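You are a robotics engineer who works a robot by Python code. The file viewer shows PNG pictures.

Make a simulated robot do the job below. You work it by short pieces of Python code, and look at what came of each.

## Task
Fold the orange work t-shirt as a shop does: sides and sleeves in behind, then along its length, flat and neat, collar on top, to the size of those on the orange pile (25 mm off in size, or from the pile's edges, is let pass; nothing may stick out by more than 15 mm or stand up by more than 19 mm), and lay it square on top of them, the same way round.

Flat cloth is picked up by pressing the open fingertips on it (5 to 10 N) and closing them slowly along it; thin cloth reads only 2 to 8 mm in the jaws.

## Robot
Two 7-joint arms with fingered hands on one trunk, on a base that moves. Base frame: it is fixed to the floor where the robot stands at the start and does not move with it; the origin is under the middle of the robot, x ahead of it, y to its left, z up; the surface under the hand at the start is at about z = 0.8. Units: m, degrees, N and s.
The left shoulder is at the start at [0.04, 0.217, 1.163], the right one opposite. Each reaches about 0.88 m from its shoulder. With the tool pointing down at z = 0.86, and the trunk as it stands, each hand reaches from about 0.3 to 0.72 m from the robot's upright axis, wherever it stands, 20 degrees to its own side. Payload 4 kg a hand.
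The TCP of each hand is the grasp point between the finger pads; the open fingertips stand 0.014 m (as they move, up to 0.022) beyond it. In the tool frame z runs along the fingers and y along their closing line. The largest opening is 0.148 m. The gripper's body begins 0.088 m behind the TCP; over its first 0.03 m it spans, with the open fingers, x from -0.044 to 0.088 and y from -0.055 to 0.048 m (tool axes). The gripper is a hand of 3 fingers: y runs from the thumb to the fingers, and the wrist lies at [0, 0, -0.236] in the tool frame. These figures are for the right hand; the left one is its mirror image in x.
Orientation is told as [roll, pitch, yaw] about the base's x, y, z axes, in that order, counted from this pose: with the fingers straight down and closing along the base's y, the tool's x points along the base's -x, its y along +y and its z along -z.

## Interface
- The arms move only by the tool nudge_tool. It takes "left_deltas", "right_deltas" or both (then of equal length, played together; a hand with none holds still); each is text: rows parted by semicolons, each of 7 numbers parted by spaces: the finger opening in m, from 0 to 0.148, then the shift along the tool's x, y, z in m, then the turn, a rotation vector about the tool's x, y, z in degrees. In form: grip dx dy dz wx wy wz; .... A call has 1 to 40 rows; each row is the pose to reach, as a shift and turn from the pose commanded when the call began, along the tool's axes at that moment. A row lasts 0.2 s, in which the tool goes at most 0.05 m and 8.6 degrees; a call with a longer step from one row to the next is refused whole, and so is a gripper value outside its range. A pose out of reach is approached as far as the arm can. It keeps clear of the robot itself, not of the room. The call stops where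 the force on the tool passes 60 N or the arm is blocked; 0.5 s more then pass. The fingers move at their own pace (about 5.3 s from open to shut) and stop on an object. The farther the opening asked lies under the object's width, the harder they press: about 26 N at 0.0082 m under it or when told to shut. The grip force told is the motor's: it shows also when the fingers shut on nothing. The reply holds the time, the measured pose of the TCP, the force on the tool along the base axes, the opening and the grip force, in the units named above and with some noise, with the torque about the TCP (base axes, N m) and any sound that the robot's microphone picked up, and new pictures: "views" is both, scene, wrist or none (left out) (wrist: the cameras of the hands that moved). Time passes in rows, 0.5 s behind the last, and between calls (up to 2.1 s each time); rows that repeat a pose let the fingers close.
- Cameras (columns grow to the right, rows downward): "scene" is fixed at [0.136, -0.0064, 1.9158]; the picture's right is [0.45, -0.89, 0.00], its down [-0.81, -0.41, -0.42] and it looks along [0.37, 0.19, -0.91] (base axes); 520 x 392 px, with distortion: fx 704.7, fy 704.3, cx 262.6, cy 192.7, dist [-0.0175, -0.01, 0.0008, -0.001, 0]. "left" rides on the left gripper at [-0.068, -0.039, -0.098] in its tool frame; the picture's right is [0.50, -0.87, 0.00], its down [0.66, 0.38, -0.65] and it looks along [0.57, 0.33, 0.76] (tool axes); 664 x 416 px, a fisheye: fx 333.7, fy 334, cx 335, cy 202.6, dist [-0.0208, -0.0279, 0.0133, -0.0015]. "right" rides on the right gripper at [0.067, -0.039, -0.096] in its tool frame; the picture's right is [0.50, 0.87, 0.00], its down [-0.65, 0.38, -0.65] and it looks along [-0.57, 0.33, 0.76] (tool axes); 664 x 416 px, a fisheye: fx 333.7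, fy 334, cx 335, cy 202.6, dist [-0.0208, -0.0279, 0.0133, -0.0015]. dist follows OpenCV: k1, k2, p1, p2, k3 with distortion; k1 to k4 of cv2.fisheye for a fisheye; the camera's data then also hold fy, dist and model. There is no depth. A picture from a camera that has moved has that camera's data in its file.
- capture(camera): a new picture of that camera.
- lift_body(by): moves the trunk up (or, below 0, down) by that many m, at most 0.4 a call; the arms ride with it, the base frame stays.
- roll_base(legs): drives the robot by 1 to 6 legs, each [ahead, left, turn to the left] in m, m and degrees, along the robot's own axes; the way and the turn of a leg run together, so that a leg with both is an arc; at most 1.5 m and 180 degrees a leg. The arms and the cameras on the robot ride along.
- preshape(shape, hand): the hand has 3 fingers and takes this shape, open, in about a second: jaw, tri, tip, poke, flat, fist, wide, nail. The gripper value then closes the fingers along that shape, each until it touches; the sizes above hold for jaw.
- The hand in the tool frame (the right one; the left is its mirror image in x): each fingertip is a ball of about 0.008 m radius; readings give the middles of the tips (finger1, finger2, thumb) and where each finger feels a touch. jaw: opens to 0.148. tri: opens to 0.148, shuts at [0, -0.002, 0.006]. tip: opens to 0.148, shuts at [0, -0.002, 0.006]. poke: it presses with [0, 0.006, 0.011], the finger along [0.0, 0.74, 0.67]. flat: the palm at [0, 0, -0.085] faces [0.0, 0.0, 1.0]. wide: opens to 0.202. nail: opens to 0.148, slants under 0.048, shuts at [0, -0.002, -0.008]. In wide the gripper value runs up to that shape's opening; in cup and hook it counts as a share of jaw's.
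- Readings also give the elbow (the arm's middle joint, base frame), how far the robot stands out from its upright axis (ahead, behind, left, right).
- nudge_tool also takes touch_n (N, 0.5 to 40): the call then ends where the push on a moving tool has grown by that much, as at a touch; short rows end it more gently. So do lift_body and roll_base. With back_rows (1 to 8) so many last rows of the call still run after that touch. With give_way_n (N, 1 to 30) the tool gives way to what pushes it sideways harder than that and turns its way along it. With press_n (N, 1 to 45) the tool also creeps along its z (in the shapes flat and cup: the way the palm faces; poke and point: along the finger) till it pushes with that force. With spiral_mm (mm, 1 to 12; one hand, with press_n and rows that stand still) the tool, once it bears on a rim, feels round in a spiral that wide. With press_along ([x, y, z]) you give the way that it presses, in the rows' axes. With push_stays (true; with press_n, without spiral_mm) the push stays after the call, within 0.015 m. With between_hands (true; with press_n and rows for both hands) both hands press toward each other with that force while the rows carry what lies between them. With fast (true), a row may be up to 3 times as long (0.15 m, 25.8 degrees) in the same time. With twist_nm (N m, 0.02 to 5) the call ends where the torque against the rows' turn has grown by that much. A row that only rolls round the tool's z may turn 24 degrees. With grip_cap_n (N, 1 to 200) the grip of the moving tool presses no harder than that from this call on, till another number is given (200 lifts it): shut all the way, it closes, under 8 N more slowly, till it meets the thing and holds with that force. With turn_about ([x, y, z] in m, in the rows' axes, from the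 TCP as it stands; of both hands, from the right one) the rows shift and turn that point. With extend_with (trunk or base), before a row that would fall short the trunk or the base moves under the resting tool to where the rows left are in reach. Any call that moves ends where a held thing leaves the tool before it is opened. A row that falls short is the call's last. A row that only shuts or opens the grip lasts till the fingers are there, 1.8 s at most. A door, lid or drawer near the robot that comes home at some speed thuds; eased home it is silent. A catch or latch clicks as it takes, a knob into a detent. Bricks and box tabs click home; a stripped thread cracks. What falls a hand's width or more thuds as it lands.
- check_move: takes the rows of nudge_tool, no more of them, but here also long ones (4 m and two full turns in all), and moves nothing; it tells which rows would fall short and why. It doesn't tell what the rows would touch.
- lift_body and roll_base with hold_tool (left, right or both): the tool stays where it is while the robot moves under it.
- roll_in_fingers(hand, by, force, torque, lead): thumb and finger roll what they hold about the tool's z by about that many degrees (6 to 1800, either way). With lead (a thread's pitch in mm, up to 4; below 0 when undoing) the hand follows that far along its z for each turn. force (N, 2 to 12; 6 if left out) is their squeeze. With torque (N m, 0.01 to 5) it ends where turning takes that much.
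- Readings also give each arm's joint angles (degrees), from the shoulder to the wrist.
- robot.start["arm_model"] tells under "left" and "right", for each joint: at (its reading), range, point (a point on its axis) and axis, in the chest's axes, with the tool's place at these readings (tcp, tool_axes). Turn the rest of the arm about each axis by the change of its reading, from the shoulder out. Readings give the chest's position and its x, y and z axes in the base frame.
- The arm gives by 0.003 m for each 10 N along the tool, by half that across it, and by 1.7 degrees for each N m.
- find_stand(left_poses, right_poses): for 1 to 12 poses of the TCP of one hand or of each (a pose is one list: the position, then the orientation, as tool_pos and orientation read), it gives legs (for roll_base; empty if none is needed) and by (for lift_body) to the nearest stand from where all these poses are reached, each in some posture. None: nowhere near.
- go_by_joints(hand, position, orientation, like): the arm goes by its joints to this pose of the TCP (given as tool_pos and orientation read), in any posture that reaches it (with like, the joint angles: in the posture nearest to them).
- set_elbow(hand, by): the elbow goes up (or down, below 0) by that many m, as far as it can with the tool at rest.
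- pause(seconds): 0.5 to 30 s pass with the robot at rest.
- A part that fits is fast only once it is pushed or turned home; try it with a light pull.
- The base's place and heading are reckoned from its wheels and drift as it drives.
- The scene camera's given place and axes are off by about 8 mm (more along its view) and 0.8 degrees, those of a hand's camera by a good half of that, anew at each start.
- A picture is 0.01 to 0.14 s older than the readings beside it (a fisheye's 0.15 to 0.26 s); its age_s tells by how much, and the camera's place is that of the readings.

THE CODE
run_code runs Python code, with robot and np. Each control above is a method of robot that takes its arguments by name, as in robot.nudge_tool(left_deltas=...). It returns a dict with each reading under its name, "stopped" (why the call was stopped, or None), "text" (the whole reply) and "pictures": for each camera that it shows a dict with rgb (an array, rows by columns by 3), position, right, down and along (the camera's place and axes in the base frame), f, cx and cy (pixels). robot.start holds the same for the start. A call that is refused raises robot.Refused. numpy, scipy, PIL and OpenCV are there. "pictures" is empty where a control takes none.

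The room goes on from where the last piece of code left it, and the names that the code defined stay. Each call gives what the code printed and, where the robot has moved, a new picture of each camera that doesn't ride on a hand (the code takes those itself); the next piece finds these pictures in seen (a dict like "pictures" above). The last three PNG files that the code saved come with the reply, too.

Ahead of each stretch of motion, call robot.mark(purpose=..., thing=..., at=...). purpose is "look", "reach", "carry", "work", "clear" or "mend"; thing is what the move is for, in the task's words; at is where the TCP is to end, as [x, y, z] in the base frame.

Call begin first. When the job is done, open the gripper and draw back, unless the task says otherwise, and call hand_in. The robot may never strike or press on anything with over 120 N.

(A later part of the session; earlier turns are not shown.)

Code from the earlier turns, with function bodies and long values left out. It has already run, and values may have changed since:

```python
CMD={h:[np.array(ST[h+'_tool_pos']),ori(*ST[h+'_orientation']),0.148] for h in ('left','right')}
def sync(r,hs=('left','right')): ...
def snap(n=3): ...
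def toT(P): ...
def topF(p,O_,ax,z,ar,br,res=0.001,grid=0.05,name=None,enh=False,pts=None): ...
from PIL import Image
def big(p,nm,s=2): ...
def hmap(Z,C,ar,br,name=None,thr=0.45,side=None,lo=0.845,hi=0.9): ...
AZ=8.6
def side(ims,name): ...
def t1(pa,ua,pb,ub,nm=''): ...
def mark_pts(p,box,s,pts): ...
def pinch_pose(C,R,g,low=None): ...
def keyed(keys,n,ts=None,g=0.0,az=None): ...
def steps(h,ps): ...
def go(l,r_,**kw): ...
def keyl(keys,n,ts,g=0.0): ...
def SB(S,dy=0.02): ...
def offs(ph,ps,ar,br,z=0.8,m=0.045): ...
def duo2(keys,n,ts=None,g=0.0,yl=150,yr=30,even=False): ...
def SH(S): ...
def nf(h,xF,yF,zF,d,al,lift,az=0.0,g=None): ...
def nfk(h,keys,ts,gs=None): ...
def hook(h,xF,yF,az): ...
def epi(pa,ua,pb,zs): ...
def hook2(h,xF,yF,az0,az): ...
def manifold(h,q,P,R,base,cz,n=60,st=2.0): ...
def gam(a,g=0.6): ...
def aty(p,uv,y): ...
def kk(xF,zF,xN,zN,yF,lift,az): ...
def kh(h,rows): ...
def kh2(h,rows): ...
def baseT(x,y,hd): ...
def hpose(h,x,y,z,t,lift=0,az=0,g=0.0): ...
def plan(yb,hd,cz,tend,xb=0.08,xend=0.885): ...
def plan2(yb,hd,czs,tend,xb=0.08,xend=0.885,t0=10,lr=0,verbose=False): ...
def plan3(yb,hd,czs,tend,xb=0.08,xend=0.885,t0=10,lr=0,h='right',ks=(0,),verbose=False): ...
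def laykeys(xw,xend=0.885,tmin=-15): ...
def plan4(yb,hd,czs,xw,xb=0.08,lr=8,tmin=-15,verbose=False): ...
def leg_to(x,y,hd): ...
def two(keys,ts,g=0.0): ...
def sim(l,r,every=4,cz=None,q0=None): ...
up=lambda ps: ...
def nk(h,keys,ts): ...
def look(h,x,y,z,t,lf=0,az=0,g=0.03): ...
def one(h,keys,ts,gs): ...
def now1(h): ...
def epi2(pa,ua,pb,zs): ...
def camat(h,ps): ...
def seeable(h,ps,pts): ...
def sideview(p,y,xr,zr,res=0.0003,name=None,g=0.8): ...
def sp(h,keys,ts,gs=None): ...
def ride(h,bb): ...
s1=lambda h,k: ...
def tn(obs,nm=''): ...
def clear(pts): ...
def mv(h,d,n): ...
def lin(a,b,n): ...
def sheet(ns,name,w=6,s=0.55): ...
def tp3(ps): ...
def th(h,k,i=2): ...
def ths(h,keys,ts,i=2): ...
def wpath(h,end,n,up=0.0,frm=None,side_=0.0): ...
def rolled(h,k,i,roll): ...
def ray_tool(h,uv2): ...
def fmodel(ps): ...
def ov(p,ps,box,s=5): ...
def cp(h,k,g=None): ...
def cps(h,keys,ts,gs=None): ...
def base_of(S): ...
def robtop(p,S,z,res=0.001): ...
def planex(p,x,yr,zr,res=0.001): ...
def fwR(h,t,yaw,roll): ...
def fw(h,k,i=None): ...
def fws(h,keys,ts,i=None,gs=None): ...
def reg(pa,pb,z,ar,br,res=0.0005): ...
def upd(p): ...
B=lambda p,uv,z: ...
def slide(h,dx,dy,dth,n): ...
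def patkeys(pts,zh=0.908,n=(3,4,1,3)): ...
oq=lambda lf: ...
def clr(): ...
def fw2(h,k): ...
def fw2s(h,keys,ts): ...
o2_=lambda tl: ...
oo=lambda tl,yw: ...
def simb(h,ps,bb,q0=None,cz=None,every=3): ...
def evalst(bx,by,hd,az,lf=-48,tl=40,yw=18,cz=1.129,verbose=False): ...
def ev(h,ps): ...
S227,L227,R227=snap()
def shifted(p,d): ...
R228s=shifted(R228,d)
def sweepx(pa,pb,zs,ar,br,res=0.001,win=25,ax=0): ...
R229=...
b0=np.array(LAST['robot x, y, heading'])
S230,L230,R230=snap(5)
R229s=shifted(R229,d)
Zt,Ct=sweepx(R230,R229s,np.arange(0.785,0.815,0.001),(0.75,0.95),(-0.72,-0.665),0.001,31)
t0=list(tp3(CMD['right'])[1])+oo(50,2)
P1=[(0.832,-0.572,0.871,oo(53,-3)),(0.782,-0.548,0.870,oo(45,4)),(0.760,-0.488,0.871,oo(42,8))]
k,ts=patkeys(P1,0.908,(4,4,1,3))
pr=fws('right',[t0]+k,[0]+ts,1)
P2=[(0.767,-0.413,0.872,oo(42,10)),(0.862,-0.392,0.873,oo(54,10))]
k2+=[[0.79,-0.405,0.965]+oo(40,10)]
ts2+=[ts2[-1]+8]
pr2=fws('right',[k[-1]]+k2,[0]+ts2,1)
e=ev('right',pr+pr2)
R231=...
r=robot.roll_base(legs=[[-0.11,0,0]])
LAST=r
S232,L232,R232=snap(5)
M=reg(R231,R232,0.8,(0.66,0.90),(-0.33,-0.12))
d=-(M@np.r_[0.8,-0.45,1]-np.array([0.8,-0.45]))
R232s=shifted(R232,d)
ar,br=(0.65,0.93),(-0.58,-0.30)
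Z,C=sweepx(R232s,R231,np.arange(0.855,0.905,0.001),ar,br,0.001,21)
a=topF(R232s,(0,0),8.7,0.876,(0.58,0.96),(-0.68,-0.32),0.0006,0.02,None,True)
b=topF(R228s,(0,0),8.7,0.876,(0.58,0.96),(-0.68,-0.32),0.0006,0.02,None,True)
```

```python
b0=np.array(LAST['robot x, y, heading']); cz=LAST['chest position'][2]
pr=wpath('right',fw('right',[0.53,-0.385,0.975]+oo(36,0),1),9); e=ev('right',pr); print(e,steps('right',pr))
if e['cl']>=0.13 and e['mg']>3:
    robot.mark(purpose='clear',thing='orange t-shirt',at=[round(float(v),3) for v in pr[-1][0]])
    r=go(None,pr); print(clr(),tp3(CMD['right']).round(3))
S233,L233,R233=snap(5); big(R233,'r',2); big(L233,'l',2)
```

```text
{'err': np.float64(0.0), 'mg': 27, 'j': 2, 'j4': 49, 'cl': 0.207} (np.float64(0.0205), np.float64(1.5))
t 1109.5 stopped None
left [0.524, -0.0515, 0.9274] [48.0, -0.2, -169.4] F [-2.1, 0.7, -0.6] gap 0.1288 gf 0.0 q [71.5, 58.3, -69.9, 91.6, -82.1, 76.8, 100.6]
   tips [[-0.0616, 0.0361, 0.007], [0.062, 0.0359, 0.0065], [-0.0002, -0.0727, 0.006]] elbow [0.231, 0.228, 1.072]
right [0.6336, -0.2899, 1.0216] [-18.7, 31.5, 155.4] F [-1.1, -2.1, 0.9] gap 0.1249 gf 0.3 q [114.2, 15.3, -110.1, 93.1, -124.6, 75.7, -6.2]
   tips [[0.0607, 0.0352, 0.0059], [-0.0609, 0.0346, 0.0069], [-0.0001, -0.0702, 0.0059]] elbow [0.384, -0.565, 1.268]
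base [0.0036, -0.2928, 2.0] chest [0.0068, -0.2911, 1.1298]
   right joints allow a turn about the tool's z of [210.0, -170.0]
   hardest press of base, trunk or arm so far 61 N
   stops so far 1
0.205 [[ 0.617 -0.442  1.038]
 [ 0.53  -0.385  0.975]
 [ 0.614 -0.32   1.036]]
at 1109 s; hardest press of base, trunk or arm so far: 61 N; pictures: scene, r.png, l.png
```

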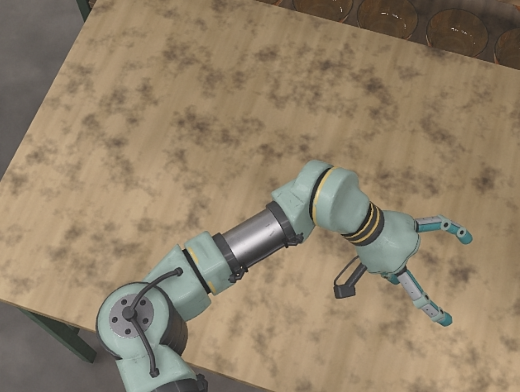

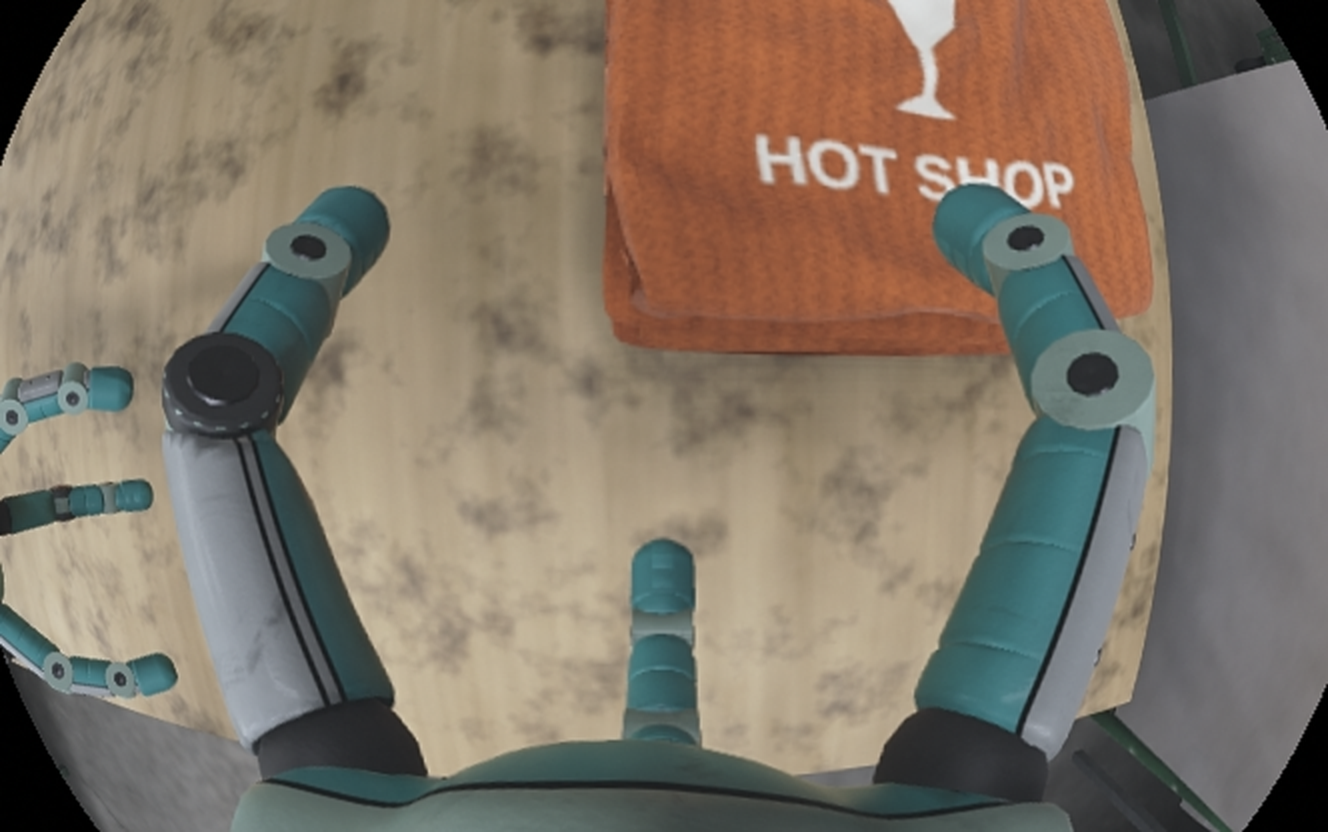

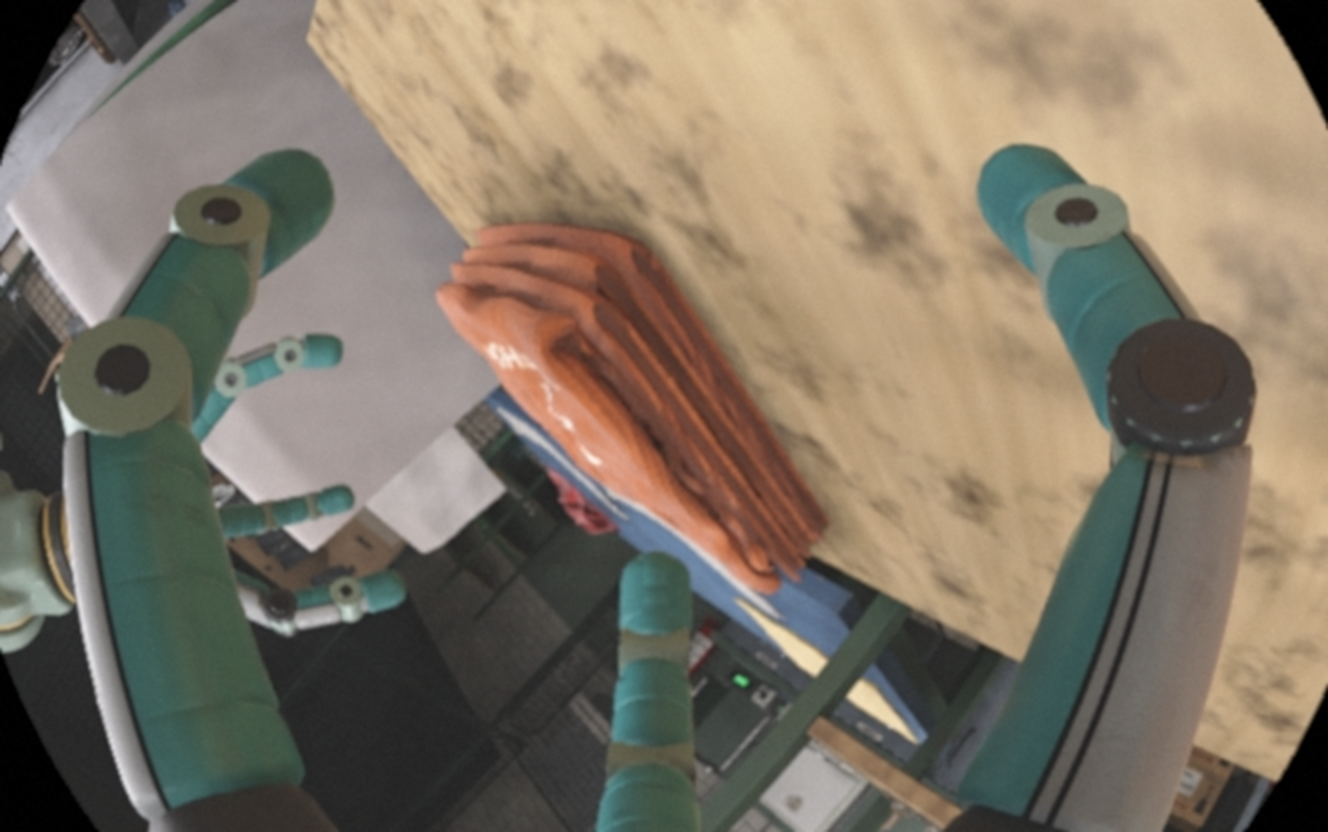

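```python
print(toT(np.array(R233['position'])).round(3))
a=topF(R233,(0,0),8.7,0.857,(0.56,0.70),(-0.68,-0.33),0.0003,0.02,'t1.png',True)
```

```text
[ 0.589 -0.379  1.146]
at 1109 s; hardest press of base, trunk or arm so far: 61 N; pictures: t1.png
```

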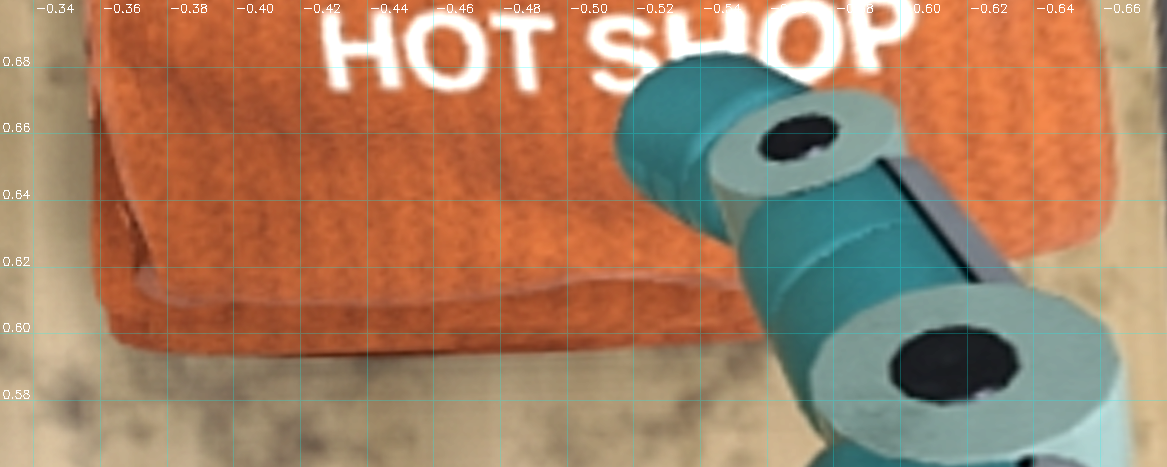

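Request:
hand_in()

```text
Handed in.
```

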